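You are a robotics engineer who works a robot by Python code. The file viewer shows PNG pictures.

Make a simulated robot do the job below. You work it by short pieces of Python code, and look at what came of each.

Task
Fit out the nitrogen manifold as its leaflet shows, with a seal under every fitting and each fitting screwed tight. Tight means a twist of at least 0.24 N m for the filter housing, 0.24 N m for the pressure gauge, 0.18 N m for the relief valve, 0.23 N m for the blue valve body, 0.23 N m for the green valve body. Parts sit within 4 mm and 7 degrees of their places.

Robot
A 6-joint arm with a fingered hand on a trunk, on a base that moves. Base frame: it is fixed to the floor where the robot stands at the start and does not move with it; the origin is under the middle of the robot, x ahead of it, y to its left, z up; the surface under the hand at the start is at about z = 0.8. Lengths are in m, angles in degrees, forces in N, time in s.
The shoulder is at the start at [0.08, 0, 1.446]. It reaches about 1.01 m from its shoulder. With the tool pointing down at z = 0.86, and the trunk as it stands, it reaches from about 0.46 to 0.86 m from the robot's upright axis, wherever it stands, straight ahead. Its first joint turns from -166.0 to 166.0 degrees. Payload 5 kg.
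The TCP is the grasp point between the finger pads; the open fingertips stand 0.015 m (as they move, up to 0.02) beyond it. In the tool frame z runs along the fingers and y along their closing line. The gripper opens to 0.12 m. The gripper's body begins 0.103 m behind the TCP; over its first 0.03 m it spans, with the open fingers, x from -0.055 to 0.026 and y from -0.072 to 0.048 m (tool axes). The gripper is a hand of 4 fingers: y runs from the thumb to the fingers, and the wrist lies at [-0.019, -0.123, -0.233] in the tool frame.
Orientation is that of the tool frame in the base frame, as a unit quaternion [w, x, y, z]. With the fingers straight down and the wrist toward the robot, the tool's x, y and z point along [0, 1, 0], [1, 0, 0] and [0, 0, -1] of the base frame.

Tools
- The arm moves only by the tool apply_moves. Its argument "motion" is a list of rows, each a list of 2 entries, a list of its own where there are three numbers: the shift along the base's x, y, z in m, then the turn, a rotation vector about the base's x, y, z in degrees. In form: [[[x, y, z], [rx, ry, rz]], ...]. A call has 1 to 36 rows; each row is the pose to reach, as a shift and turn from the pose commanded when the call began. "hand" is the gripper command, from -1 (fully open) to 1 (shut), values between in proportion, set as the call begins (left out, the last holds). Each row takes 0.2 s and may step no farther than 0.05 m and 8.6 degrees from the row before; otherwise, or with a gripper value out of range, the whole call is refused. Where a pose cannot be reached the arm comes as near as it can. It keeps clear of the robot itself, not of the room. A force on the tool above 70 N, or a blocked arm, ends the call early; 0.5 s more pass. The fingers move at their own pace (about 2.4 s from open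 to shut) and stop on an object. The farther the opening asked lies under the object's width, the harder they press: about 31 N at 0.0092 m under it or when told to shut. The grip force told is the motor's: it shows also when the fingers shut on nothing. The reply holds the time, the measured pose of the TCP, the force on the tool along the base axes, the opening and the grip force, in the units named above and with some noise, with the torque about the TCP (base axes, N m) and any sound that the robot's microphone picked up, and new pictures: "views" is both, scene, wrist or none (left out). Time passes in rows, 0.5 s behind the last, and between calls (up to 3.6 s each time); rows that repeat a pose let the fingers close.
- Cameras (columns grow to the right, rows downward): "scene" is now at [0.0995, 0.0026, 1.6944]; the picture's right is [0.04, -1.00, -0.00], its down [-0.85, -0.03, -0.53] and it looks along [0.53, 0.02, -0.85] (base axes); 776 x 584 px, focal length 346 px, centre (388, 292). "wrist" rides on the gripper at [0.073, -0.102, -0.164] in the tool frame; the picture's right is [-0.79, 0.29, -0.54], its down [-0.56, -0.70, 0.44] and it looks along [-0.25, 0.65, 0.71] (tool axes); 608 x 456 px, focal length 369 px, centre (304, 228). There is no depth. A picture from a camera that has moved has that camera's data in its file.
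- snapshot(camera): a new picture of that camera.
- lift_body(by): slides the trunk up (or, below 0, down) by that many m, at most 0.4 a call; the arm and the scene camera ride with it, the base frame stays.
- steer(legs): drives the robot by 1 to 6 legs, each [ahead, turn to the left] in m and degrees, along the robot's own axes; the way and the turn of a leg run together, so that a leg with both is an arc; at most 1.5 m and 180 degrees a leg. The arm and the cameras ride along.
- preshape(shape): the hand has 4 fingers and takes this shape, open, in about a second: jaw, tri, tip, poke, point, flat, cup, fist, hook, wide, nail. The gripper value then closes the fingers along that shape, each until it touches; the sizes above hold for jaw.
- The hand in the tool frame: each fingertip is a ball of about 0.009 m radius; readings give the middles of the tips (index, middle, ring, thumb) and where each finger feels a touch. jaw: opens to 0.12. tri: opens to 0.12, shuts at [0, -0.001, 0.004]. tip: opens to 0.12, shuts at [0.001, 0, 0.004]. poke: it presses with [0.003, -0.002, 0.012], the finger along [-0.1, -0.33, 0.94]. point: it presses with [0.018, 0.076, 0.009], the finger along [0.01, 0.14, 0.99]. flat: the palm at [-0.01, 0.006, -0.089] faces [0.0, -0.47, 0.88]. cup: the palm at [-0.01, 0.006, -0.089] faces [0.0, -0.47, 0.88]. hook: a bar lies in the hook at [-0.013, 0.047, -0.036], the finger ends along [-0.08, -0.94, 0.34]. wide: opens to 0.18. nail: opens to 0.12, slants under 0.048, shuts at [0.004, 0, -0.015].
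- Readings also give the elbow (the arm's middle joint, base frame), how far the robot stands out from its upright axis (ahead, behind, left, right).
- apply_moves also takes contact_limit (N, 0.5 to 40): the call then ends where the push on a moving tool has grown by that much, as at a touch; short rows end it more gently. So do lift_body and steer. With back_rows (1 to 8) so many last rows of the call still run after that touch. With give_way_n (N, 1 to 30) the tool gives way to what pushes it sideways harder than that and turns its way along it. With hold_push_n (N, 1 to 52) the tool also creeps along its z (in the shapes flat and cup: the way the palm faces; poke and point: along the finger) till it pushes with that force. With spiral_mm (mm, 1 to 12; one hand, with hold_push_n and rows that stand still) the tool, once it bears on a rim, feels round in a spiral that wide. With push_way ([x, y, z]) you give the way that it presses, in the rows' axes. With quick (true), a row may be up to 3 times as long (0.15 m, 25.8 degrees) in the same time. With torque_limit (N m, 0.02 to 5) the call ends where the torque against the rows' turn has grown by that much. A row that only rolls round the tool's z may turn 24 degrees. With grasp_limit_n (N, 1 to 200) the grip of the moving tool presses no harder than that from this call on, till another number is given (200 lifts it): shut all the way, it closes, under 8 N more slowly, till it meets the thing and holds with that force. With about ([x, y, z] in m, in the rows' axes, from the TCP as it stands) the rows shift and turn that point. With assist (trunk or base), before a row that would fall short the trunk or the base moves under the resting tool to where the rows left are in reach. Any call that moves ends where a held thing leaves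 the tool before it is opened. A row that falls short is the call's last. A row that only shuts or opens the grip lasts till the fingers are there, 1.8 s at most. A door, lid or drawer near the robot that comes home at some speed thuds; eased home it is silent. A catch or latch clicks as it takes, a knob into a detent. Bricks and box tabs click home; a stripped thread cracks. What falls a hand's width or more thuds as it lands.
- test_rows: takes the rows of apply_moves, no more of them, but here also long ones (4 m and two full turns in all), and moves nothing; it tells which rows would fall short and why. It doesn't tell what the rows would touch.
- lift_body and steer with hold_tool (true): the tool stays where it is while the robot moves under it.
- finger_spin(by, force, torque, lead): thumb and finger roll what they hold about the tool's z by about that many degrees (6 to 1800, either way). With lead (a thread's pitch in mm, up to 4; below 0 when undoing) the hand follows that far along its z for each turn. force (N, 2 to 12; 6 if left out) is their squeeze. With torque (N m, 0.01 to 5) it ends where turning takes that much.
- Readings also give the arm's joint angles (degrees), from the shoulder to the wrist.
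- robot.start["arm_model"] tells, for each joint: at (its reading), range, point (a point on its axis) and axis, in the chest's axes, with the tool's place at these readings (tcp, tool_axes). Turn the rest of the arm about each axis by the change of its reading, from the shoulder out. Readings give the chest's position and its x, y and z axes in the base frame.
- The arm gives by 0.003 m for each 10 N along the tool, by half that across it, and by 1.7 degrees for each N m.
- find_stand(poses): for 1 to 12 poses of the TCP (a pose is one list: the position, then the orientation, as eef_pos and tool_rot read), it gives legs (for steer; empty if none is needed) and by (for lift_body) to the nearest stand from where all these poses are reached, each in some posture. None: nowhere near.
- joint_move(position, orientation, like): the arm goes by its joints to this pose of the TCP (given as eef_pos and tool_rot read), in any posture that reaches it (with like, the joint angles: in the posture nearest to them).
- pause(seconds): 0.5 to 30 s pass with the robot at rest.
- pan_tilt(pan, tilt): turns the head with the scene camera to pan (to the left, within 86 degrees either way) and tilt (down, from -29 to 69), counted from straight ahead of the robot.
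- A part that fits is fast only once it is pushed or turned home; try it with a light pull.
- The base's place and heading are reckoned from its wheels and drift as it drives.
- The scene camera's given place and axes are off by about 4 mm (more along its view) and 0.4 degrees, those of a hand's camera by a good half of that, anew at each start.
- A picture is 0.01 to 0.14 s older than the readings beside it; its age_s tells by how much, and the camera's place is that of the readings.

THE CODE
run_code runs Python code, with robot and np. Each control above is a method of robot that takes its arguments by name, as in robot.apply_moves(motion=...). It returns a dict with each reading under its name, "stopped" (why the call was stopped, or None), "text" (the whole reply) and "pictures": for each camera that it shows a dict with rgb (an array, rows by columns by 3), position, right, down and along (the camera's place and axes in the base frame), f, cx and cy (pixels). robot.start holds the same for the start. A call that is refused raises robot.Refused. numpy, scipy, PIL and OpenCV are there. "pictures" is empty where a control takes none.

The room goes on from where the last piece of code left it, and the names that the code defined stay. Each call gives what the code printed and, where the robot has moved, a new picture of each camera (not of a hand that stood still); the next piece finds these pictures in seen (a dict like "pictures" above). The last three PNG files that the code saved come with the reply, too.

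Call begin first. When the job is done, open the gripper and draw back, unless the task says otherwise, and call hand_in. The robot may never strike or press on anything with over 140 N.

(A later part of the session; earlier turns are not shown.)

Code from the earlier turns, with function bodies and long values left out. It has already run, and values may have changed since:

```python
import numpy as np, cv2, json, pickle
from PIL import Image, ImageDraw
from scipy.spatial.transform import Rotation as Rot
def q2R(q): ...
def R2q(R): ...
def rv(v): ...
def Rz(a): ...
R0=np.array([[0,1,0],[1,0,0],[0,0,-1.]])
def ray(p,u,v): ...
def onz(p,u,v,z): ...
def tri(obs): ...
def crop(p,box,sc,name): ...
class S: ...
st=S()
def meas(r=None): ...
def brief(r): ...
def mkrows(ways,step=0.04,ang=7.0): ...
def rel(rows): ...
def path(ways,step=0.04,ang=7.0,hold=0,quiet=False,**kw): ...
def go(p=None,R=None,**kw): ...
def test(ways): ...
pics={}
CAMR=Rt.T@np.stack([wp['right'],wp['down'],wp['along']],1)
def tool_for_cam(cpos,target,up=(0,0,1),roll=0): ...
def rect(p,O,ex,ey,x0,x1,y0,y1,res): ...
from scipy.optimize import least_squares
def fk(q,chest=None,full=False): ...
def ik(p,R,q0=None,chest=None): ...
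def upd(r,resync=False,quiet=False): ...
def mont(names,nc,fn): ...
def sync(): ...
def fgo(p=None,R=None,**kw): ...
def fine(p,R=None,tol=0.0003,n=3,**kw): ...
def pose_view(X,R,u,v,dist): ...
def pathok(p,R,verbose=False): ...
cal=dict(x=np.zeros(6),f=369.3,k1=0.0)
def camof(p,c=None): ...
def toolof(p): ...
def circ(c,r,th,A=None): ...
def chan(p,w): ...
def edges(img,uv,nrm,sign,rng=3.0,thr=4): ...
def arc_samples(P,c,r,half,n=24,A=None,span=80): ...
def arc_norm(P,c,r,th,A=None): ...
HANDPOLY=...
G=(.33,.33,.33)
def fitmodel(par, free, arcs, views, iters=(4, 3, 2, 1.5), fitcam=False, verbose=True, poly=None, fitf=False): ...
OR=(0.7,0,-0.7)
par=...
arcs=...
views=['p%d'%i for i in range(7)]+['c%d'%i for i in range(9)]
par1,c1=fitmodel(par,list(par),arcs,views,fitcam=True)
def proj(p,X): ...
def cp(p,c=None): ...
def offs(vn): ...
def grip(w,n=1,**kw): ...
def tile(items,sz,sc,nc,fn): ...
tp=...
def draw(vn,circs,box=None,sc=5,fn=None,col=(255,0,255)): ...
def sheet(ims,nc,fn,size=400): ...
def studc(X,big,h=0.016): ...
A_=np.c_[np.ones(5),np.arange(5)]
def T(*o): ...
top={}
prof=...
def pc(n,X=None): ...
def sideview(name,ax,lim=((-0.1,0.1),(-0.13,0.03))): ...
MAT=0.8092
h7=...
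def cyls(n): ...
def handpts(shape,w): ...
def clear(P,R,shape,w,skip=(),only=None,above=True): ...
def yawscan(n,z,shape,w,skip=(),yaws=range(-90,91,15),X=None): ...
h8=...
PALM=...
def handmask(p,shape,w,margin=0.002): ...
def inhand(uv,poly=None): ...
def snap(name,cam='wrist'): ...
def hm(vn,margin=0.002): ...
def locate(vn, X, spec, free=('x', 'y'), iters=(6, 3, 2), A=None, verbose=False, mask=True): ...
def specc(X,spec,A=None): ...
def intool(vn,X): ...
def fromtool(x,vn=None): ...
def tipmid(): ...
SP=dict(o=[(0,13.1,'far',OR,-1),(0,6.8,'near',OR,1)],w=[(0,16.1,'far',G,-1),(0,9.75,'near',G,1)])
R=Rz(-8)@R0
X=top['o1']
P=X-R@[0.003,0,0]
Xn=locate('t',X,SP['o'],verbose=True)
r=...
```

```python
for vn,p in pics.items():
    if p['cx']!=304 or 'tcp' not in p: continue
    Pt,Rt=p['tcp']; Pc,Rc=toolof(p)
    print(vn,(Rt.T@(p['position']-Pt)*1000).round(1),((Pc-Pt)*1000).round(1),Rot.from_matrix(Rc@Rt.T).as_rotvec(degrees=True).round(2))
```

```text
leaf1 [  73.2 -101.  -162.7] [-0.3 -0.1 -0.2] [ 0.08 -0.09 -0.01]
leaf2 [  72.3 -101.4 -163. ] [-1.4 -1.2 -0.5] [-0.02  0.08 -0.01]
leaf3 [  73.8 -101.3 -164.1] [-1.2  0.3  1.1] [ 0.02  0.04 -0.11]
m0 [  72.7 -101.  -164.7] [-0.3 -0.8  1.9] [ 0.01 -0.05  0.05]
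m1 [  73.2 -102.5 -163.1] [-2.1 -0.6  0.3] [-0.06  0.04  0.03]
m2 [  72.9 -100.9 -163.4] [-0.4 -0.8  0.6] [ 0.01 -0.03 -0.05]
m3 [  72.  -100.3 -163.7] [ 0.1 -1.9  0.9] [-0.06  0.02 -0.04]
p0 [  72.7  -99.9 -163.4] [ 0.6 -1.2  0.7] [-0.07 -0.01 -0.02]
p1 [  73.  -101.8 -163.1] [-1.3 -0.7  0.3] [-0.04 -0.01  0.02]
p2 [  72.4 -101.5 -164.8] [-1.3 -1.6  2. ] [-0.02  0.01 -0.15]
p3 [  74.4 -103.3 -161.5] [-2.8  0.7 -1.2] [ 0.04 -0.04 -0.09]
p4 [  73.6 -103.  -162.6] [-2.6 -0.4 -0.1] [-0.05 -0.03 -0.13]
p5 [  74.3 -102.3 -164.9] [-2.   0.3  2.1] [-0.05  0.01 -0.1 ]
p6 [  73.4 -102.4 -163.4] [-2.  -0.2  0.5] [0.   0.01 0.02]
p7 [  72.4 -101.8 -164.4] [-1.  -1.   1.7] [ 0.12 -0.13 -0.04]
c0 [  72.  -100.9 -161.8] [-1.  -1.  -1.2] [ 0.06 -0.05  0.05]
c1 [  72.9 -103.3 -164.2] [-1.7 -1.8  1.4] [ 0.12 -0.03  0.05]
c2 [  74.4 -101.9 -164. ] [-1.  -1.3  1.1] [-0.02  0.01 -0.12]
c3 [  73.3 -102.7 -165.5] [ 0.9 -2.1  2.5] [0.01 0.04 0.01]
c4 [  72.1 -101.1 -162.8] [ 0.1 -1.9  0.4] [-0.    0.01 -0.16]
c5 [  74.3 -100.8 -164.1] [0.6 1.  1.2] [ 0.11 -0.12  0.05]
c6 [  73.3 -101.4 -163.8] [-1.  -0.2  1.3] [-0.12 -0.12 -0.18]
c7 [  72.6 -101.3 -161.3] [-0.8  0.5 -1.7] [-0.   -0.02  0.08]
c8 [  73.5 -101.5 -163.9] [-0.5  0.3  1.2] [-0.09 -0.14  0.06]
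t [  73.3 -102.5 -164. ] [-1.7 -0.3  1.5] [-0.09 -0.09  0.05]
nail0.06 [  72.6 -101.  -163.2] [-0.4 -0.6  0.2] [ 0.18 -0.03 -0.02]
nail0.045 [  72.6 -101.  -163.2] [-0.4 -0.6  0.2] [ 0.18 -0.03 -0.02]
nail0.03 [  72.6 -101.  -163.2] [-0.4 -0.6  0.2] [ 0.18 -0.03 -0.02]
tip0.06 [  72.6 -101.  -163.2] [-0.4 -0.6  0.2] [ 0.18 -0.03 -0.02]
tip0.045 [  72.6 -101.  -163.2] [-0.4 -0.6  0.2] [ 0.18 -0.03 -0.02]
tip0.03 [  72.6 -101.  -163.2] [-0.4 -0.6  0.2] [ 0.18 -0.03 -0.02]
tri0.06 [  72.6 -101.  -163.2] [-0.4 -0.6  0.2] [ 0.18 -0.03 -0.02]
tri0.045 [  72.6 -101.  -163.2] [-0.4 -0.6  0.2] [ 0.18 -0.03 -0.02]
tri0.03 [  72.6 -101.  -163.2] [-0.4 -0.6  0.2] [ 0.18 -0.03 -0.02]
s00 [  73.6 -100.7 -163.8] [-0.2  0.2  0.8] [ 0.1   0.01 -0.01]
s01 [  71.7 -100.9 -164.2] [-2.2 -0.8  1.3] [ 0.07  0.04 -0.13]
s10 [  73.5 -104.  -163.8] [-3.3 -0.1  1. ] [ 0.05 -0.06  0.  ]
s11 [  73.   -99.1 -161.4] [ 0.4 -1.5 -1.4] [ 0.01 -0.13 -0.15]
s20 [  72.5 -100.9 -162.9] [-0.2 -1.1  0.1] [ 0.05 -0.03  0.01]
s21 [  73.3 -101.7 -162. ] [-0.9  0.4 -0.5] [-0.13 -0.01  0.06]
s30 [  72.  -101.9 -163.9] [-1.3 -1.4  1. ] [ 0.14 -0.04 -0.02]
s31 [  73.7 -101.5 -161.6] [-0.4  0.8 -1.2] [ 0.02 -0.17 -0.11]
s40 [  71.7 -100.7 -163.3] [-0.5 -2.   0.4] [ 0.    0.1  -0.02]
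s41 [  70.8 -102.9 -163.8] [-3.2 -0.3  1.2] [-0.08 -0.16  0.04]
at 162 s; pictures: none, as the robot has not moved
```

```python
allp=[p for p in pics.values() if p['cx']==304 and 'tcp' in p]
CAMp=np.mean([toolof(p)[1].T@(p['position']-p['tcp'][0]) for p in allp],0)
Ms=Rot.from_matrix([p['tcp'][1].T@np.stack([p['right'],p['down'],p['along']],1) for p in allp]).mean().as_matrix()
print(CAMp,Rot.from_matrix(Ms@CAMR.T).as_rotvec(degrees=True)); CAMR=Ms
for p in allp: p.setdefault('pos0',np.array(p['position']))
for al in (0,0.5,1.0,-0.5):
    for p in allp: p['position']=p['pos0']*(1-al)+al*(p['tcp'][0]+toolof(p)[1]@CAMp)
    print('alpha',al); pp,cc=fitmodel(par1,list(par),arcs,views,fitcam=True,iters=(4,2,1.5))
for p in allp: p['position']=p['pos0']
```

```text
[ 0.073  -0.1014 -0.1633] [-0.0339  0.054   0.0271]
alpha 0
n 1615 med res 0.252 {'dx': '576.7(0.07)', 'dy': '98.0(0.06)', 'dz': '856.2(0.25)', 'dr': '23.0(0.04)', 'w2x': '510.8(0.08)', 'w2y': '132.9(0.07)', 'w3x': '505.4(0.09)', 'w3y': '48.2(0.10)', 'wz': '813.0(0.27)', 'wo': '16.1(0.07)', 'wi': '9.7(0.06)', 'oz': '809.4(0.61)', 'oo': '13.3(0.12)', 'oi': '6.6(0.09)', 'w1x': '583.0(0.10)', 'w1y': '336.2(0.11)', 'o1x': '498.7(0.20)', 'o1y': '-153.7(0.11)', 'o2x': '495.4(0.19)', 'o2y': '-198.0(0.10)'}
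{'x': array([-0.0008,  0.0001,  0.0019, -0.0016, -0.0246, -0.0322]), 'f': 369.3, 'k1': 0.0} [0.3789 0.4527 0.3986 0.0704 0.0673 0.0464]
{'p0': 0.09, 'p1': 0.25, 'p2': 0.12, 'p3': 0.76, 'p4': 0.71, 'p5': 0.08, 'p6': 0.06, 'c0': 0.49, 'c1': 0.26, 'c2': 0.15, 'c3': 0.25, 'c4': 0.54, 'c5': 0.73, 'c6': 0.16, 'c7': 0.79, 'c8': 0.57}
alpha 0.5
n 1835 med res 0.271 {'dx': '577.0(0.07)', 'dy': '98.4(0.06)', 'dz': '855.4(0.19)', 'dr': '23.0(0.03)', 'w2x': '511.2(0.07)', 'w2y': '133.0(0.06)', 'w3x': '506.1(0.08)', 'w3y': '48.5(0.07)', 'wz': '812.6(0.22)', 'wo': '15.9(0.06)', 'wi': '9.8(0.04)', 'oz': '807.7(0.54)', 'oo': '13.4(0.14)', 'oi': '6.5(0.10)', 'w1x': '582.7(0.14)', 'w1y': '336.5(0.10)', 'o1x': '499.3(0.17)', 'o1y': '-154.6(0.11)', 'o2x': '496.3(0.18)', 'o2y': '-198.8(0.12)'}
{'x': array([ 0.0005,  0.0012,  0.0032,  0.224 , -0.3474, -0.182 ]), 'f': 369.3, 'k1': 0.0} [0.3468 0.3665 0.2474 0.0606 0.0594 0.0413]
{'p0': 0.22, 'p1': 0.32, 'p2': 0.17, 'p3': 0.14, 'p4': 0.32, 'p5': 0.18, 'p6': 0.32, 'c0': 0.5, 'c1': 0.37, 'c2': 0.32, 'c3': 0.48, 'c4': 0.34, 'c5': 0.22, 'c6': 0.27, 'c7': 0.15, 'c8': 0.67}
alpha 1.0
n 1725 med res 0.346 {'dx': '577.2(0.09)', 'dy': '98.5(0.07)', 'dz': '856.7(0.22)', 'dr': '23.2(0.04)', 'w2x': '510.8(0.08)', 'w2y': '133.2(0.08)', 'w3x': '506.1(0.08)', 'w3y': '48.1(0.07)', 'wz': '813.6(0.23)', 'wo': '16.0(0.07)', 'wi': '9.9(0.05)', 'oz': '809.8(0.53)', 'oo': '13.2(0.13)', 'oi': '6.7(0.10)', 'w1x': '582.5(0.15)', 'w1y': '337.1(0.12)', 'o1x': '498.6(0.18)', 'o1y': '-154.9(0.11)', 'o2x': '495.5(0.19)', 'o2y': '-199.1(0.14)'}
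{'x': array([-0.0022,  0.0033, -0.0011,  0.6588,  0.3337, -0.1539]), 'f': 369.3, 'k1': 0.0} [0.4193 0.4442 0.2759 0.067  0.0715 0.0473]
{'p0': 0.94, 'p1': 0.23, 'p2': 0.88, 'p3': 0.12, 'p4': 0.19, 'p5': 0.11, 'p6': 0.41, 'c0': 0.31, 'c1': 0.41, 'c2': 0.69, 'c3': 0.17, 'c4': 0.31, 'c5': 0.73, 'c6': 0.5, 'c7': 0.33, 'c8': 0.43}
alpha -0.5
n 1335 med res 0.198 {'dx': '576.3(0.07)', 'dy': '97.4(0.07)', 'dz': '855.6(0.26)', 'dr': '23.0(0.05)', 'w2x': '510.7(0.09)', 'w2y': '132.7(0.07)', 'w3x': '504.7(0.10)', 'w3y': '48.1(0.14)', 'wz': '812.5(0.28)', 'wo': '16.1(0.07)', 'wi': '9.7(0.06)', 'oz': '808.3(0.71)', 'oo': '13.2(0.13)', 'oi': '6.8(0.09)', 'w1x': '583.2(0.11)', 'w1y': '335.6(0.12)', 'o1x': '498.6(0.25)', 'o1y': '-153.0(0.12)', 'o2x': '495.2(0.25)', 'o2y': '-197.4(0.11)'}
{'x': array([-0.0021,  0.0001,  0.0025, -0.2008,  0.1296,  0.2164]), 'f': 369.3, 'k1': 0.0} [0.3862 0.4513 0.4841 0.0737 0.0634 0.0533]
{'p0': 0.16, 'p1': 0.24, 'p2': 0.16, 'p3': 0.68, 'p4': 0.58, 'p5': 0.08, 'p6': 0.13, 'c0': 0.31, 'c1': 0.34, 'c2': 0.15, 'c3': 0.19, 'c4': 0.75, 'c5': 0.59, 'c6': 0.08, 'c7': 0.59, 'c8': 0.59}
at 162 s; pictures: none, as the robot has not moved
```

```python
def fuse(p):
    p.setdefault('pos0',np.array(p['position']))
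    p['position']=0.5*p['pos0']+0.5*(p['tcp'][0]+toolof(p)[1]@CAMp)
for p in allp: fuse(p)
def snap(name,cam='wrist'):
    r=robot.snapshot(camera=cam); p=r['pictures'][cam]; p['tcp']=meas(); p['shape']=st.last['shape']; p['w']=st.last['opening']; p['tips']=np.array(st.last['fingertips']); p['cmd']=(st.p.copy(),st.R.copy())
    if cam=='wrist': fuse(p)
    pics[name]=p; return p
def bundle(par,free,arcs,views,iters=(4,3,2,1.5),fitcam=True,sig=0.42,pix=0.35):
    par=dict(par); c=dict(cal); c['x']=cal['x'].copy(); off=np.zeros((len(views),3)); nf=len(free)
    def cam(vn,c,o):
        P=cp(pics[vn],c); P['position']=P['position']+o/1000; return P
    for rng in iters:
        obs=[]
        for vi,vn in enumerate(views):
            P=cam(vn,c,off[vi]); poly=hm(vn) if pics[vn].get('shape','jaw')!='jaw' else None
            for ai,(fn,half,w,sg,*vs) in enumerate(arcs):
                if vs and vs[0] is not None and vn not in vs[0]: continue
                cc,r=fn(par)[:2]
                if (np.asarray(cc)-P['position'])@P['along']<0.05: continue
                th=arc_samples(P,cc,r,half); uv,n=arc_norm(P,cc,r,th)
                e,ok,b=edges(chan(pics[vn],w),uv,n,sg,rng); ok&=~inhand(uv,poly)
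                if ok.sum()>=6: obs.append((vi,ai,th[ok],e[ok],n[ok]))
        def unpack(x):
            p=dict(par); p.update({k:v/1000 for k,v in zip(free,x)}); cc=dict(c); y=x[nf:nf+6]
            if fitcam: cc['x']=np.r_[y[:3]/1000,y[3:6]]
            return p,cc,x[nf+6:].reshape(-1,3)
        def res(x,raw=False):
            p,cc,o=unpack(x); Ps=[cam(vn,cc,o[i]) for i,vn in enumerate(views)]; out=[]
            for vi,ai,th,e,n in obs:
                g=arcs[ai][0](p); out.append(((proj(Ps[vi],circ(g[0],g[1],th))-e)*n).sum(1))
            r=np.concatenate(out)
            if raw: return r
            r=np.sign(r)*np.sqrt(np.log1p((r/0.3)**2))*0.3/pix
            return np.r_[r,o.ravel()/sig,x[nf:nf+3]/2.5,x[nf+3:nf+6]/0.25]
        x0=np.r_[[par[k]*1000 for k in free],c['x'][:3]*1000,c['x'][3:],off.ravel()]
        o=least_squares(res,x0,max_nfev=25); par,c,off=unpack(o.x)
    sd=np.sqrt(np.diag(np.linalg.inv(o.jac.T@o.jac)))
    print('n',len(o.fun),'med',np.median(np.abs(res(o.x,True))).round(3),{k:'%.1f(%.2f)'%(par[k]*1000,s_) for k,s_ in zip(free,sd)})
    print(c['x'][:3]*1000,c['x'][3:],sd[nf:nf+6]); print('off rms',off.std(0))
    return par,c,off
par3,c3,off=bundle(par1,list(par),arcs,views)
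print(dict(zip(views,off.round(1).tolist())))
```

```text
n 1943 med 0.089 {'dx': '577.3(0.18)', 'dy': '98.3(0.19)', 'dz': '856.0(0.69)', 'dr': '23.1(0.04)', 'w2x': '511.2(0.20)', 'w2y': '133.2(0.19)', 'w3x': '505.8(0.21)', 'w3y': '48.4(0.21)', 'wz': '812.8(0.69)', 'wo': '16.1(0.03)', 'wi': '9.8(0.03)', 'oz': '810.8(1.29)', 'oo': '13.2(0.08)', 'oi': '6.7(0.06)', 'w1x': '583.0(0.29)', 'w1y': '336.3(0.35)', 'o1x': '498.4(0.45)', 'o1y': '-154.4(0.31)', 'o2x': '495.2(0.46)', 'o2y': '-198.5(0.34)'}
[ 0.7648 -0.6418  1.5005] [-0.0981 -0.2405 -0.1095] [0.475  0.4686 0.7089 0.0552 0.0541 0.0467]
off rms [0.3878 0.3505 0.187 ]
{'p0': [0.4, -0.0, 0.1], 'p1': [-0.4, -0.4, -0.2], 'p2': [0.3, -0.0, 0.1], 'p3': [-0.1, -0.4, 0.1], 'p4': [0.6, -0.3, 0.0], 'p5': [-0.3, 0.1, 0.0], 'p6': [-0.2, -0.1, -0.1], 'c0': [-0.4, 0.5, -0.2], 'c1': [-0.1, -0.3, -0.0], 'c2': [-0.5, 0.0, 0.3], 'c3': [0.4, 0.3, -0.3], 'c4': [0.2, 0.5, -0.0], 'c5': [-0.3, 0.1, 0.2], 'c6': [0.5, 0.6, 0.3], 'c7': [0.6, 0.1, -0.0], 'c8': [-0.5, -0.8, -0.4]}
at 162 s; pictures: none, as the robot has not moved
```

```python
cal.update(c3)
for w in ('w1','w2','w3'): top[w]=np.array([par3[w+'x'],par3[w+'y'],0.8128])
ST=np.array([np.mean([onz(cp(pics['s%d%d'%(i,j)]),*tp['s%d%d'%(i,j)],0.879) for j in (0,1)],0) for i in range(5)]); co=np.linalg.lstsq(A_,ST,rcond=None)[0]; print(co,ST-A_@co); ST=A_@co
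def relpos(X,spec):
    p=snap('t'); Xn=locate('t',X,spec,iters=(4,2)); Pt,Rt=toolof(p); d=Xn-cp(p)['position']
    return Xn,d,Pt,Rt
sync()
X=top['o1']; prev=None
for d in ([0,0,0],[0.001,0,0],[0.001,0,0],[-0.001,0,0],[-0.002,0,0],[0,0.001,0],[0,0.001,0],[0,-0.001,0],[0,-0.002,0]):
    go(st.p+d,hold=2,quiet=True); Xn,dd,Pt,Rt=relpos(X,SP['o']); dd=dd/dd[2]*-0.189+(cp(pics['t'])['position']-Pt)
    print(d,'vis tcp',(-dd[:2]*1000).round(2),'read-cmd',((Pt-st.p)*1000).round(1),Rot.from_matrix(Rt@st.R.T).as_rotvec(degrees=True).round(2),Xn)
```

```text
[[ 0.7708  0.2164  0.879 ]
 [-0.0043 -0.0999  0.    ]] [[ 0.0004 -0.0001  0.    ]
 [-0.0003  0.0001  0.    ]
 [-0.0003 -0.      0.    ]
 [-0.0003  0.0001  0.    ]
 [ 0.0004 -0.0001  0.    ]]
[0, 0, 0] vis tcp [-0.82 -1.38] read-cmd [-0.5 -0.1 -0.3] [-0.1  -0.13  0.02] [ 0.4986 -0.1545  0.8125]
[0.001, 0, 0] vis tcp [ 0.21 -2.44] read-cmd [-0.4 -1.3 -0.3] [-0.16 -0.15  0.05] [ 0.4986 -0.1546  0.8125]
[0.001, 0, 0] vis tcp [ 1.2 -2.4] read-cmd [-0.6 -2.3 -0.9] [-0.13 -0.15 -0.03] [ 0.4982 -0.1554  0.8125]
[-0.001, 0, 0] vis tcp [ 0.12 -2.43] read-cmd [-0.1 -1.8 -1. ] [-0.06 -0.13  0.06] [ 0.4988 -0.1549  0.8125]
[-0.002, 0, 0] vis tcp [-2.15 -2.29] read-cmd [-0.6 -2.1 -1.6] [-0.14 -0.16  0.03] [ 0.4981 -0.155   0.8125]
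[0, 0.001, 0] vis tcp [-1.62 -1.76] read-cmd [-0.9 -1.7 -0.2] [-0.08 -0.05  0.09] [ 0.4982 -0.1549  0.8125]
[0, 0.001, 0] vis tcp [-1.66 -0.17] read-cmd [-1.1 -1.3 -0.7] [-0.07 -0.04  0.02] [ 0.4977 -0.1548  0.8125]
[0, -0.001, 0] vis tcp [-1.67 -0.23] read-cmd [-1.2 -0.3 -0.7] [-0.05 -0.05  0.02] [ 0.4977 -0.1548  0.8125]
[0, -0.002, 0] vis tcp [-2.77 -2.19] read-cmd [-1.5 -0.5 -0.6] [-0.14 -0.01  0.06] [ 0.4985 -0.155   0.8125]
at 168 s; pictures: scene, wrist
```

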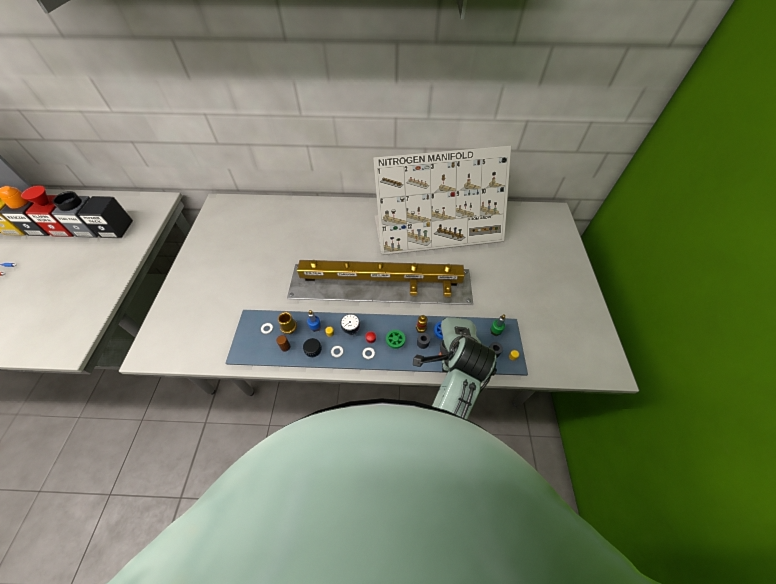

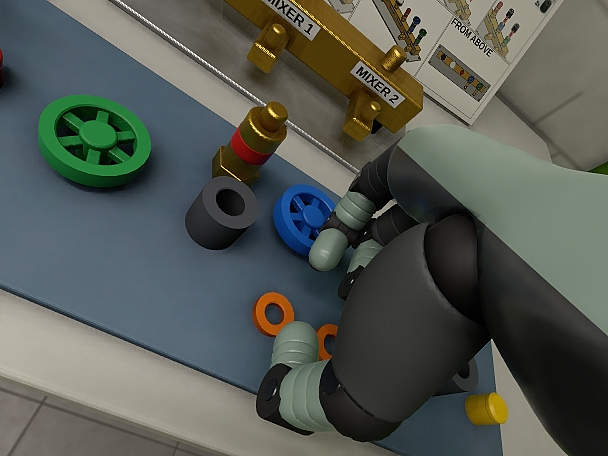

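```python
h9='''
def settle_sync(k=0.5):
    p=pics['t']; Pt,Rt=toolof(p); st.p=st.p+k*(Pt-st.p); st.R=rv(k*Rot.from_matrix(Rt@st.R.T).as_rotvec(degrees=True))@st.R
def align(X,spec,off,z,R,tol=0.0005,n=4,verbose=True,iters=(5,3,2)):
    # bring the tool point off over X (horizontally), TCP height z, orientation R
    X=np.array(X,float)
    for i in range(n+1):
        p=snap('t'); Xn=locate('t',X,spec,iters=iters) if spec else X; Pt,Rt=toolof(p)
        tgt=Xn-R@np.asarray(off); e=tgt-Pt; e[2]=z-Pt[2]
        er=Rot.from_matrix(R@Rt.T).as_rotvec(degrees=True)
        if verbose: print('  align',i,'seen-model',((Xn-X)*1000).round(1),'err',(e*1000).round(1),er.round(2))
        if np.linalg.norm(Xn-X)>0.006: print('LOCATE JUMP'); return None
        if (np.linalg.norm(e[:2])<tol and abs(e[2])<0.0015 and np.abs(er).max()<0.6) or i==n: return Xn
        e[2]*=0.6 if abs(e[2])<0.002 else 1
        g=1.0 if np.linalg.norm(e[:2])>0.0015 else 0.75
        r=go(st.p+e*[g,g,1],rv(er*(0.7 if np.abs(er).max()>0.3 else 0))@st.R,hold=2,quiet=True)
        if r['stopped']: return None
def still(n,quiet=False,**kw):
    r=robot.apply_moves(motion=[[[0,0,0],[0,0,0]]]*n,**kw)
    return upd(r,resync=('hold_push_n' in kw or 'give_way_n' in kw),quiet=quiet)
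def hv(w): return float(np.clip(1-2*w/0.12,-1,1))
def grip(w,n=1,**kw): return still(n,quiet=True,hand=hv(w),**kw)
'''
open('h9.py','w').write(h9); exec(h9)
R=Rz(-8)@R0
go([st.p[0],st.p[1],MAT+0.008],R,step=0.006,hold=2,contact_limit=3)
Xn=align(top['o1'],SP['o'],[0.0033,-0.0004,0],MAT+0.006,R)
r=still(8,hold_push_n=3); print(r['text'])
snap('t'); draw('t',specc(Xn,SP['o']),box=(220,220,400,400),sc=5,fn='a.png')
```

```text
t=169.6 p [ 0.4967 -0.1562  0.8166] dR [-0.1 -0.1 -8.4] F [-0.7, 0.0, 0.0] T [-0.01, -0.03, 0.03] open 0.0356 ff 0.0 stop: None
   | mean force: [0.12, 0.28, 0.24]
   | joints allow a turn about the tool's z of: [120.0, -100.0]
  align 0 seen-model [0.  0.1 0. ] err [ 2.1 -1.1 -1.6] [ 0.11 -0.12  0.26]
  align 1 seen-model [ 0.1 -1.5  0. ] err [ 0.7  0.8 -0.2] [ 0.16 -0.06  0.21]
  align 2 seen-model [ 0.3 -0.8  0. ] err [ 0.8  0.7 -1.1] [0.1  0.1  0.29]
  align 3 seen-model [ 0.1 -0.5  0. ] err [-0.8  0.1  0.9] [0.08 0.04 0.24]
  align 4 seen-model [ 0.3 -1.4  0. ] err [ 0.8 -1.3 -1.6] [ 0.18 -0.02  0.27]
t=174.4 p [ 0.4977 -0.1562  0.8074] dR [-0.2 -0.2 -8.4] F [-0.4, -1.5, 2.8] T [0.0, -0.11, -0.07] open 0.0353 ff 0.2 stop: None
   | mean force: [-0.09, -0.19, 0.41]
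   | touch: [[0.0022, 0.0483, -0.0119], -, -, -]
   | joints allow a turn about the tool's z of: [120.0, -100.0]
time_s: 174.4
eef_pos: [0.4977, -0.1562, 0.8074]
tool_rot: [0.002, 0.757, 0.654, 0.0]
contact_force: [-0.4, -1.5, 2.8]
mean force: [-0.09, -0.19, 0.41]
wrist_torque: [0.0, -0.11, -0.07]
opening: 0.0353
finger_force: 0.2
shape: nail
fingertips: [[0.003, 0.0272, -0.0148], [-0.0125, -0.0029, -0.0563], [-0.0329, -0.0082, -0.0654], [0.0033, -0.0285, -0.0175]]
touch: [[0.0022, 0.0483, -0.0119], -, -, -]
joint angles: [28.3, -6.6, 0.0, 107.2, 13.0, -65.5, -21.7]
elbow: [0.073, 0.0052, 1.0157]
joints allow a turn about the tool's z of: [120.0, -100.0]
trunk travel left (down, up): [-0.705, 0.135]
robot x, y, heading: [-0.0001, -0.005, 0.1]
stands out: [0.576, 0.296, 0.338, 0.338]
chest position: [-0.0002, 0.0012, 1.4264]
chest axes: [[1.0, -0.0001, 0.0002], [0.0001, 1.0, 0.0001], [-0.0002, -0.0001, 1.0]]
head pan, tilt: [0.0, 55.0]
at 174 s; pictures: scene, wrist, a.png
```

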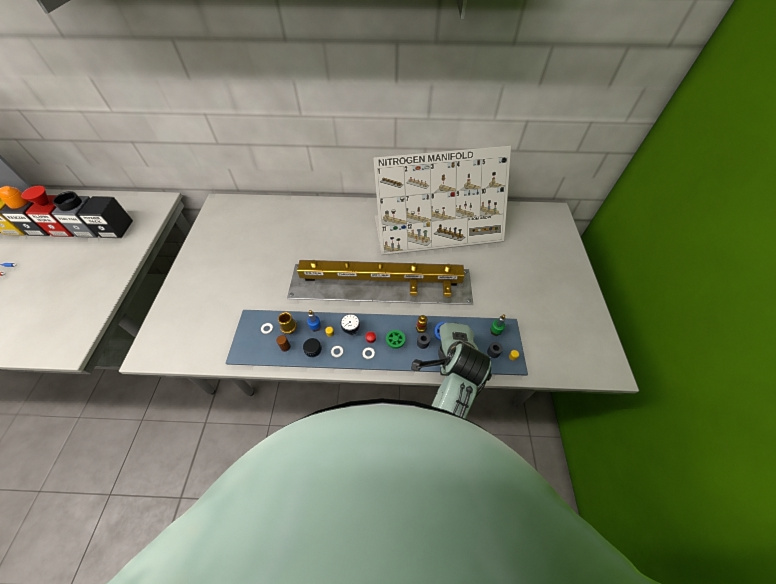

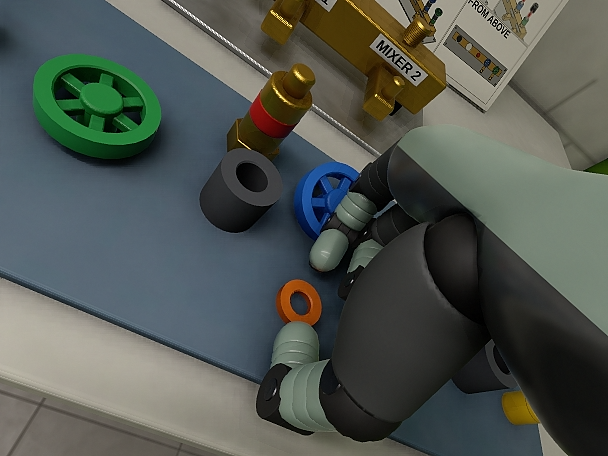

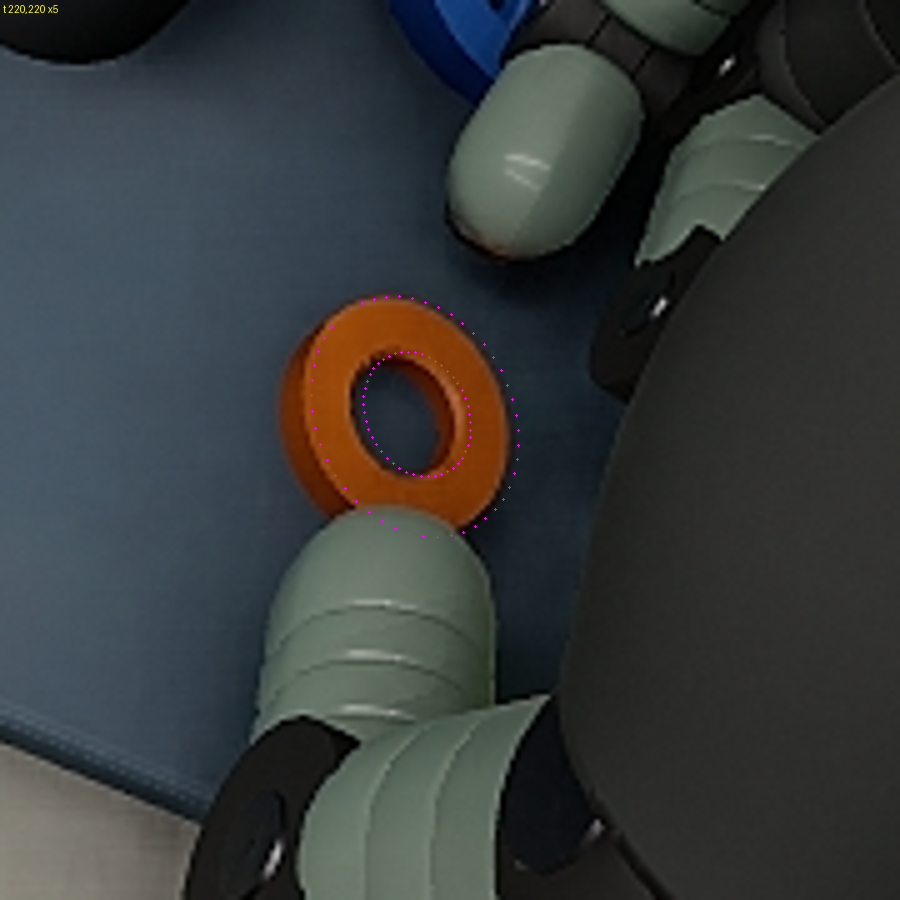

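```python
def showtips(vn,extra=(),box=(220,200,420,400),sc=5,fn='a.png',circs=()):
    p=pics[vn];P=cp(p);Pt,Rt=toolof(p)
    im=draw(vn,list(circs),box=box,sc=sc); d=ImageDraw.Draw(im)
    for t in list(p['tips'][[0,1,3]])+list(extra):
        X=Pt+Rt@np.array(t[:3]); uv=(proj(P,X)-box[:2])*sc; r=(0.009 if len(t)<4 else t[3])*369/((X-P['position'])@P['along'])*sc
        d.ellipse((uv[0]-r,uv[1]-r,uv[0]+r,uv[1]+r),outline=(255,255,0))
    im.save(fn)
Xn=locate('t',top['o1'],SP['o']); 
par_=locate('t',top['o1'],SP['o']+[(4.5,13.1,'near',OR,-1)],free=('x','y','z'),verbose=True)
print(Xn,intool('t',Xn),toolof(pics['t'])[0])
showtips('t',[(0.0022,0.0483,-0.0119,0.001)],circs=specc(Xn,SP['o']+[(4,13.1)]))
for i in range(3):
    r=upd(robot.pause(seconds=0.6),quiet=True); print(r['mean force'] if 'mean force' in r else r['contact_force'],r['wrist_torque'],r.get('touch'),r['fingertips'][0])
```

```text
n 63 med res 0.17 {'x': '498.2(0.38)', 'y': '-154.7(0.36)', 'z': '811.1(0.67)'}
{'t': 0.17}
[ 0.4974 -0.1538  0.8125] [ 0.0026 -0.0006 -0.0043] [ 0.4977 -0.1565  0.8082]
[-0.46, -0.81, 2.52] [-0.02, -0.12, 0.0] [[0.0015, 0.0484, -0.0119], None, None, None] [0.003, 0.0272, -0.0148]
[-0.48, -0.62, 2.3] [0.01, -0.12, -0.03] [[0.0021, 0.0491, -0.0117], None, None, None] [0.0028, 0.0278, -0.0147]
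[-0.71, -0.41, 2.17] [0.01, -0.13, -0.04] [[0.002, 0.0478, -0.0118], None, None, None] [0.0033, 0.0269, -0.0155]
at 176 s; pictures: scene, wrist, a.png
```

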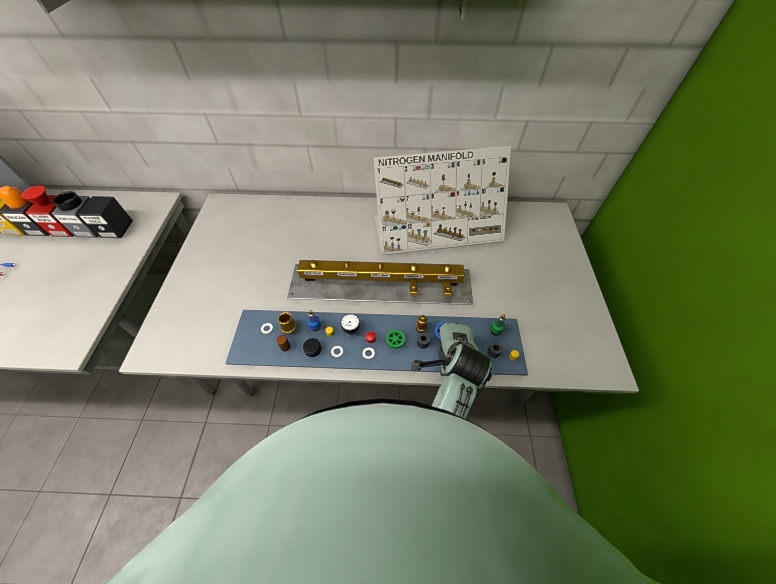

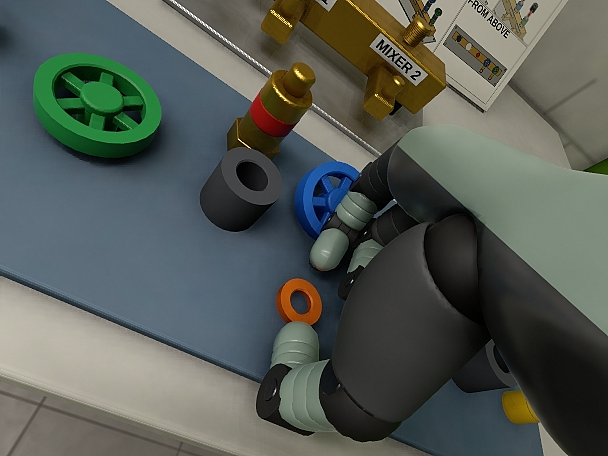

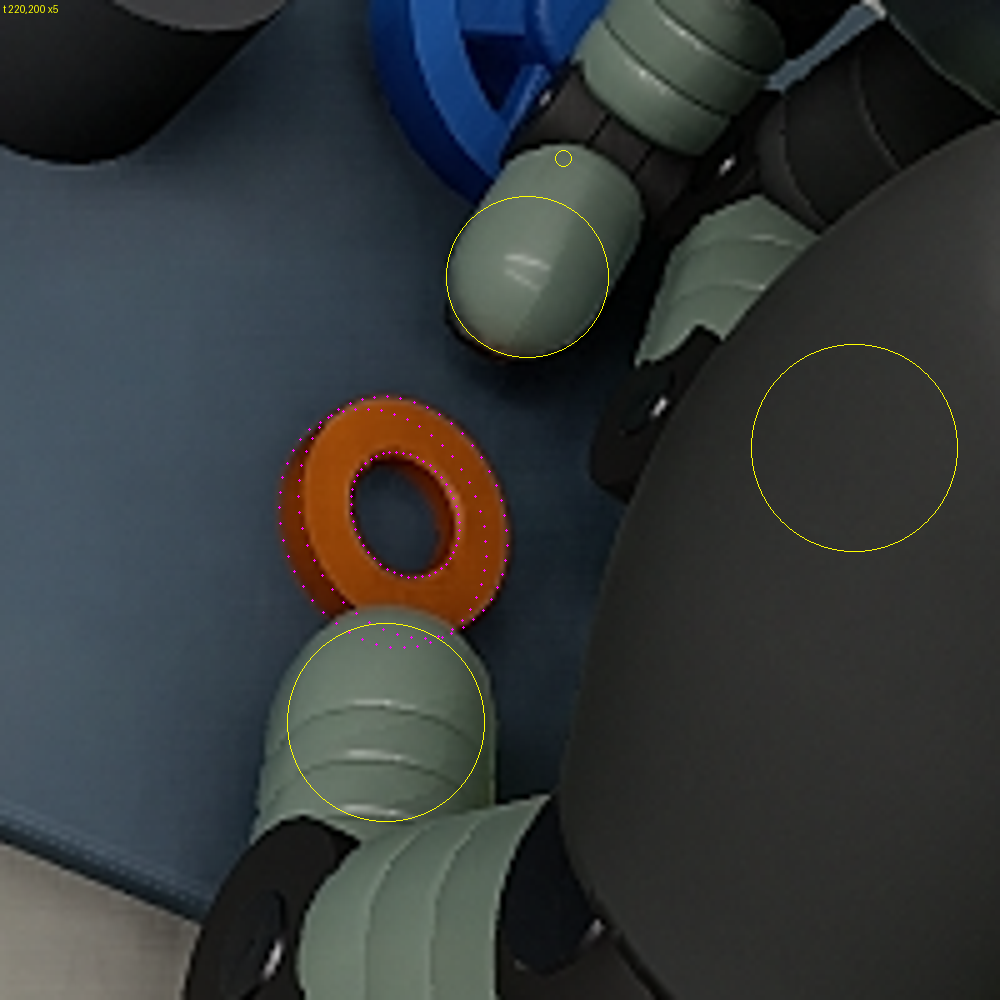

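```python
go(st.p+[0,0,0.03],step=0.008); go(st.p+[0,0,0.10],quiet=True)
go([0.52,-0.24,0.94],R0,hold=3); snap('q5')
def overview(vn,fn,sc=2,names=None):
    P=cp(pics[vn]); im=Image.fromarray(P['rgb']); im=im.resize((im.width*sc,im.height*sc),Image.BICUBIC); d=ImageDraw.Draw(im)
    for n in (names or top):
        if (top[n]-P['position'])@P['along']<0.05: continue
        for g in pc(n)[:3]:
            for u,v in proj(P,circ(g[0],g[1],np.linspace(0,6.28,24)))*sc: d.point((u,v),fill=(255,0,255))
        u,v=proj(P,top[n])*sc; d.text((u,v),n,fill=(255,255,0))
    im.save(fn)
overview('q5','a.png')
go([0.62,-0.42,1.0],R0,hold=2,quiet=True); snap('sc','scene'); 
P=pics['sc']; overview('sc','b.png',5); Image.open('b.png').crop((1050,1200,2800,1950)).save('b.png')
for l in st.log:
    if 142<l['time_s']<152: print(l['time_s'],l['eef_pos'],l['contact_force'],[x for x in l['text'].split('\n') if 'sound' in x or 'touch' in x or 'heard' in x])
```

```text
t=177.5 p [ 0.4979 -0.158   0.836 ] dR [-0.1 -0.1 -8.4] F [-0.5, -0.4, 0.5] T [0.03, -0.01, 0.01] open 0.0357 ff 0.0 stop: None
   | joints allow a turn about the tool's z of: [110.0, -90.0]
t=179.7 p [ 0.5186 -0.2402  0.9415] dR [ 0.1 -0.1  0.3] F [0.2, 0.6, 0.6] T [-0.01, -0.02, 0.0] open 0.0357 ff 0.1 stop: None
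   | mean force: [0.26, -0.18, -0.19]
   | joints allow a turn about the tool's z of: [110.0, -50.0]
143.2 [0.662, -0.0985, 1.0467] [-0.5, -0.2, -0.8] []
144.1 [0.6627, -0.0996, 1.0476] [-0.3, -0.5, 0.5] []
146.6 [0.6627, -0.0995, 1.0476] [0.4, -0.1, -0.1] []
148.4 [0.4992, -0.1564, 0.9497] [0.2, -0.4, 0.4] []
149.4 [0.4972, -0.1584, 0.8376] [0.4, -0.8, -0.1] []
150.0 [0.4952, -0.1563, 0.8403] [-1.0, -0.5, -0.3] []
150.6 [0.4987, -0.1554, 0.8412] [-0.3, -1.0, -0.4] []
151.1 [0.4956, -0.1561, 0.8371] [0.6, -0.4, -0.7] []
151.6 [0.4958, -0.1562, 0.8373] [0.9, -0.5, -0.1] []
at 182 s; pictures: scene, wrist, a.png, b.png
```

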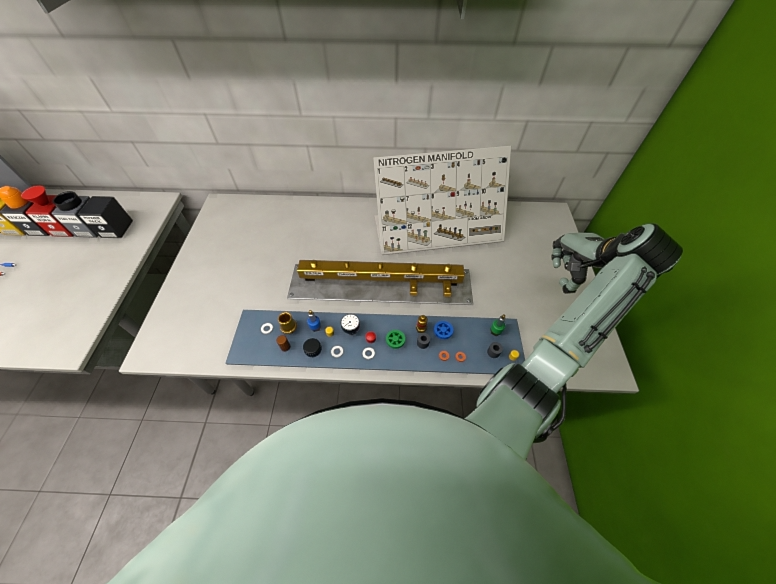

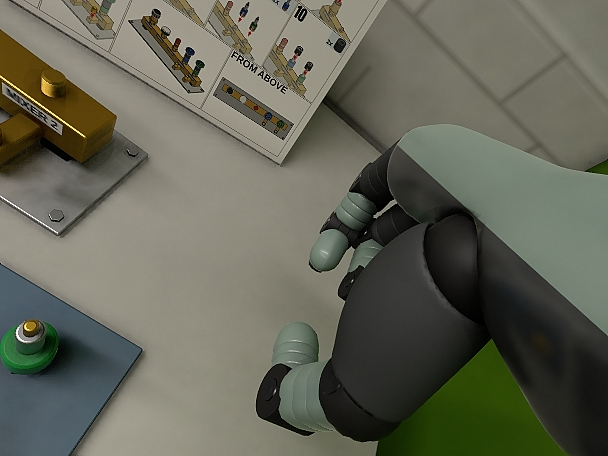

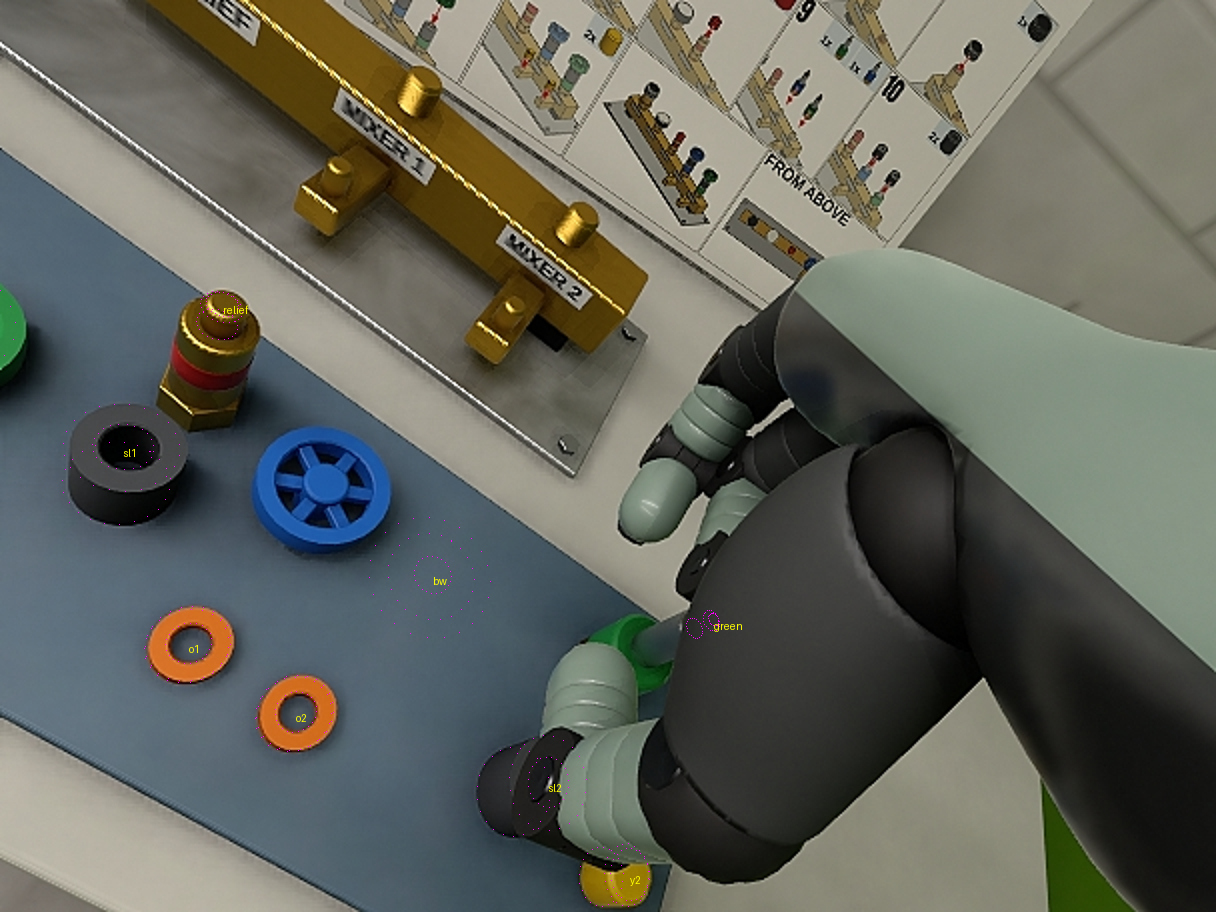

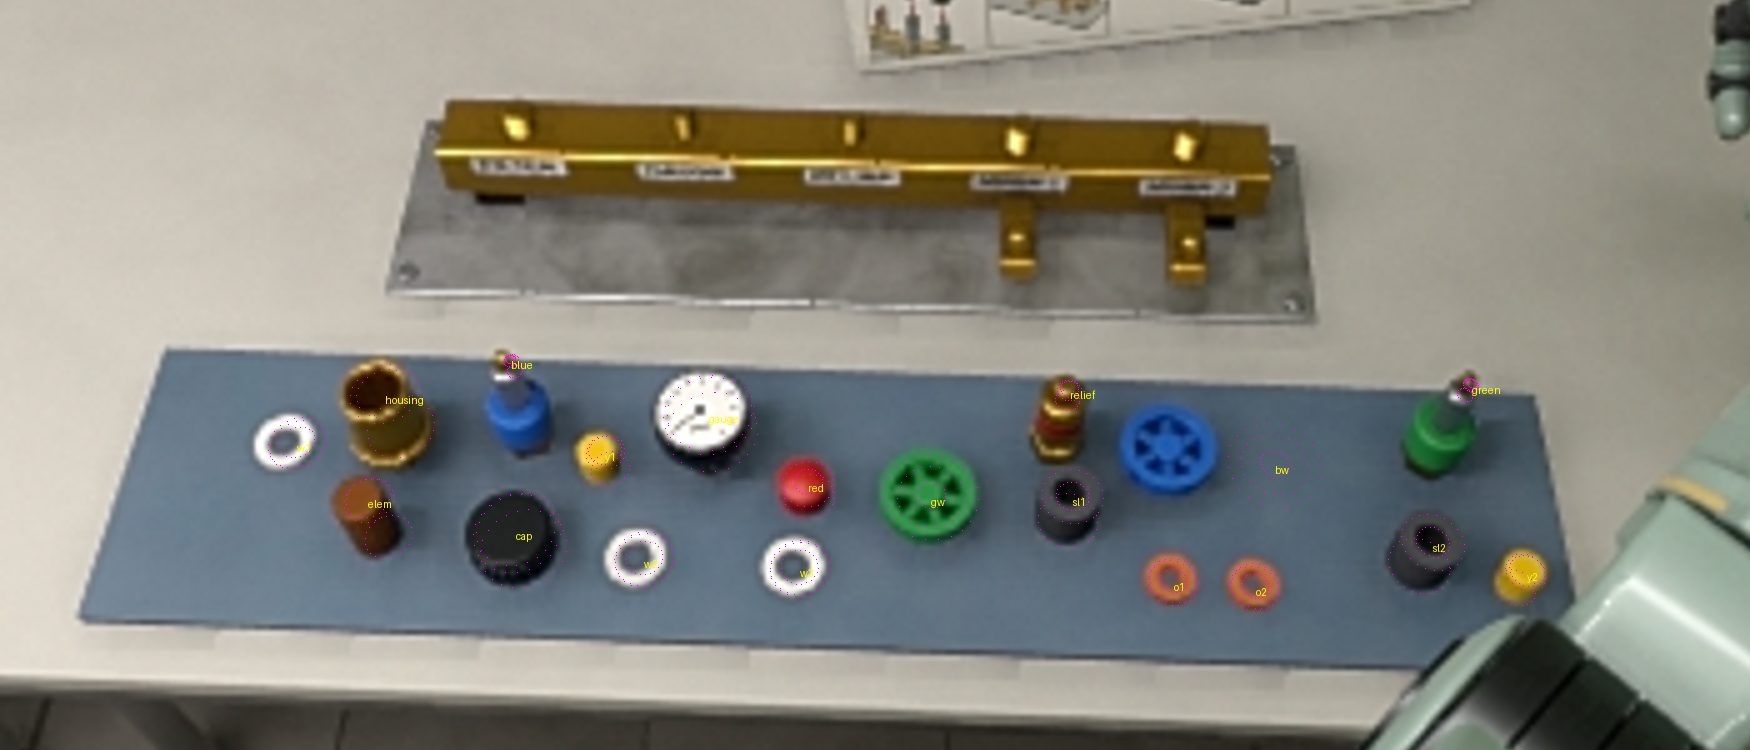

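```python
top['bw']=onz(cp(pics['q5']),162.5,241,0.826); print(top['bw'])
MAT=0.808
for w in ('o1','o2'):
    top[w][2]=0.812; top[w]=locate('q5',top[w],SP['o']); print(top[w]); yawscan(w,MAT-0.006,'nail',0.036,yaws=range(-70,71,10))
R=Rz(-20)@R0; X=top['o2']; P=X-R@[0.0033,-0.0004,0]
go([P[0],P[1],0.95],R,quiet=True); go([P[0],P[1],MAT+0.045],R,step=0.02,hold=2)
snap('t'); overview('t','a.png')
```

```text
[ 0.5711 -0.158   0.826 ]
[ 0.4983 -0.1547  0.812 ]
o1 -70:2(o2)  -60:7(o2)  -50:12(o2)  -40:6(bw)  -30:-3(bw)  -20:-8(bw)  -10:-10(bw)  0:-9(bw)  10:-6(bw)  20:1(bw)  30:-1(sl1)  40:-10(sl1)  50:-12(sl1)  60:-11(sl1)  70:-3(sl1) x
[ 0.4951 -0.1987  0.812 ]
o2 -70:-2(o1)  -60:2(o1)  -50:7(o1)  -40:11(o1)  -30:16(o1)  -20:20(o1)  -10:16(bw)  0:8(bw)  10:2(bw)  20:-1(bw)  30:0(bw)  40:4(bw)  50:3(o1)  60:-1(o1)  70:-3(o1) x
t=185.1 p [ 0.4922 -0.2033  0.8523] dR [  0.2  -0.2 -19.8] F [-1.0, 0.5, 0.1] T [-0.01, 0.0, 0.0] open 0.0357 ff 0.0 stop: None
   | mean force: [0.07, 0.33, -0.68]
   | joints allow a turn about the tool's z of: [100.0, -90.0]
at 185 s; pictures: scene, wrist, a.png
```

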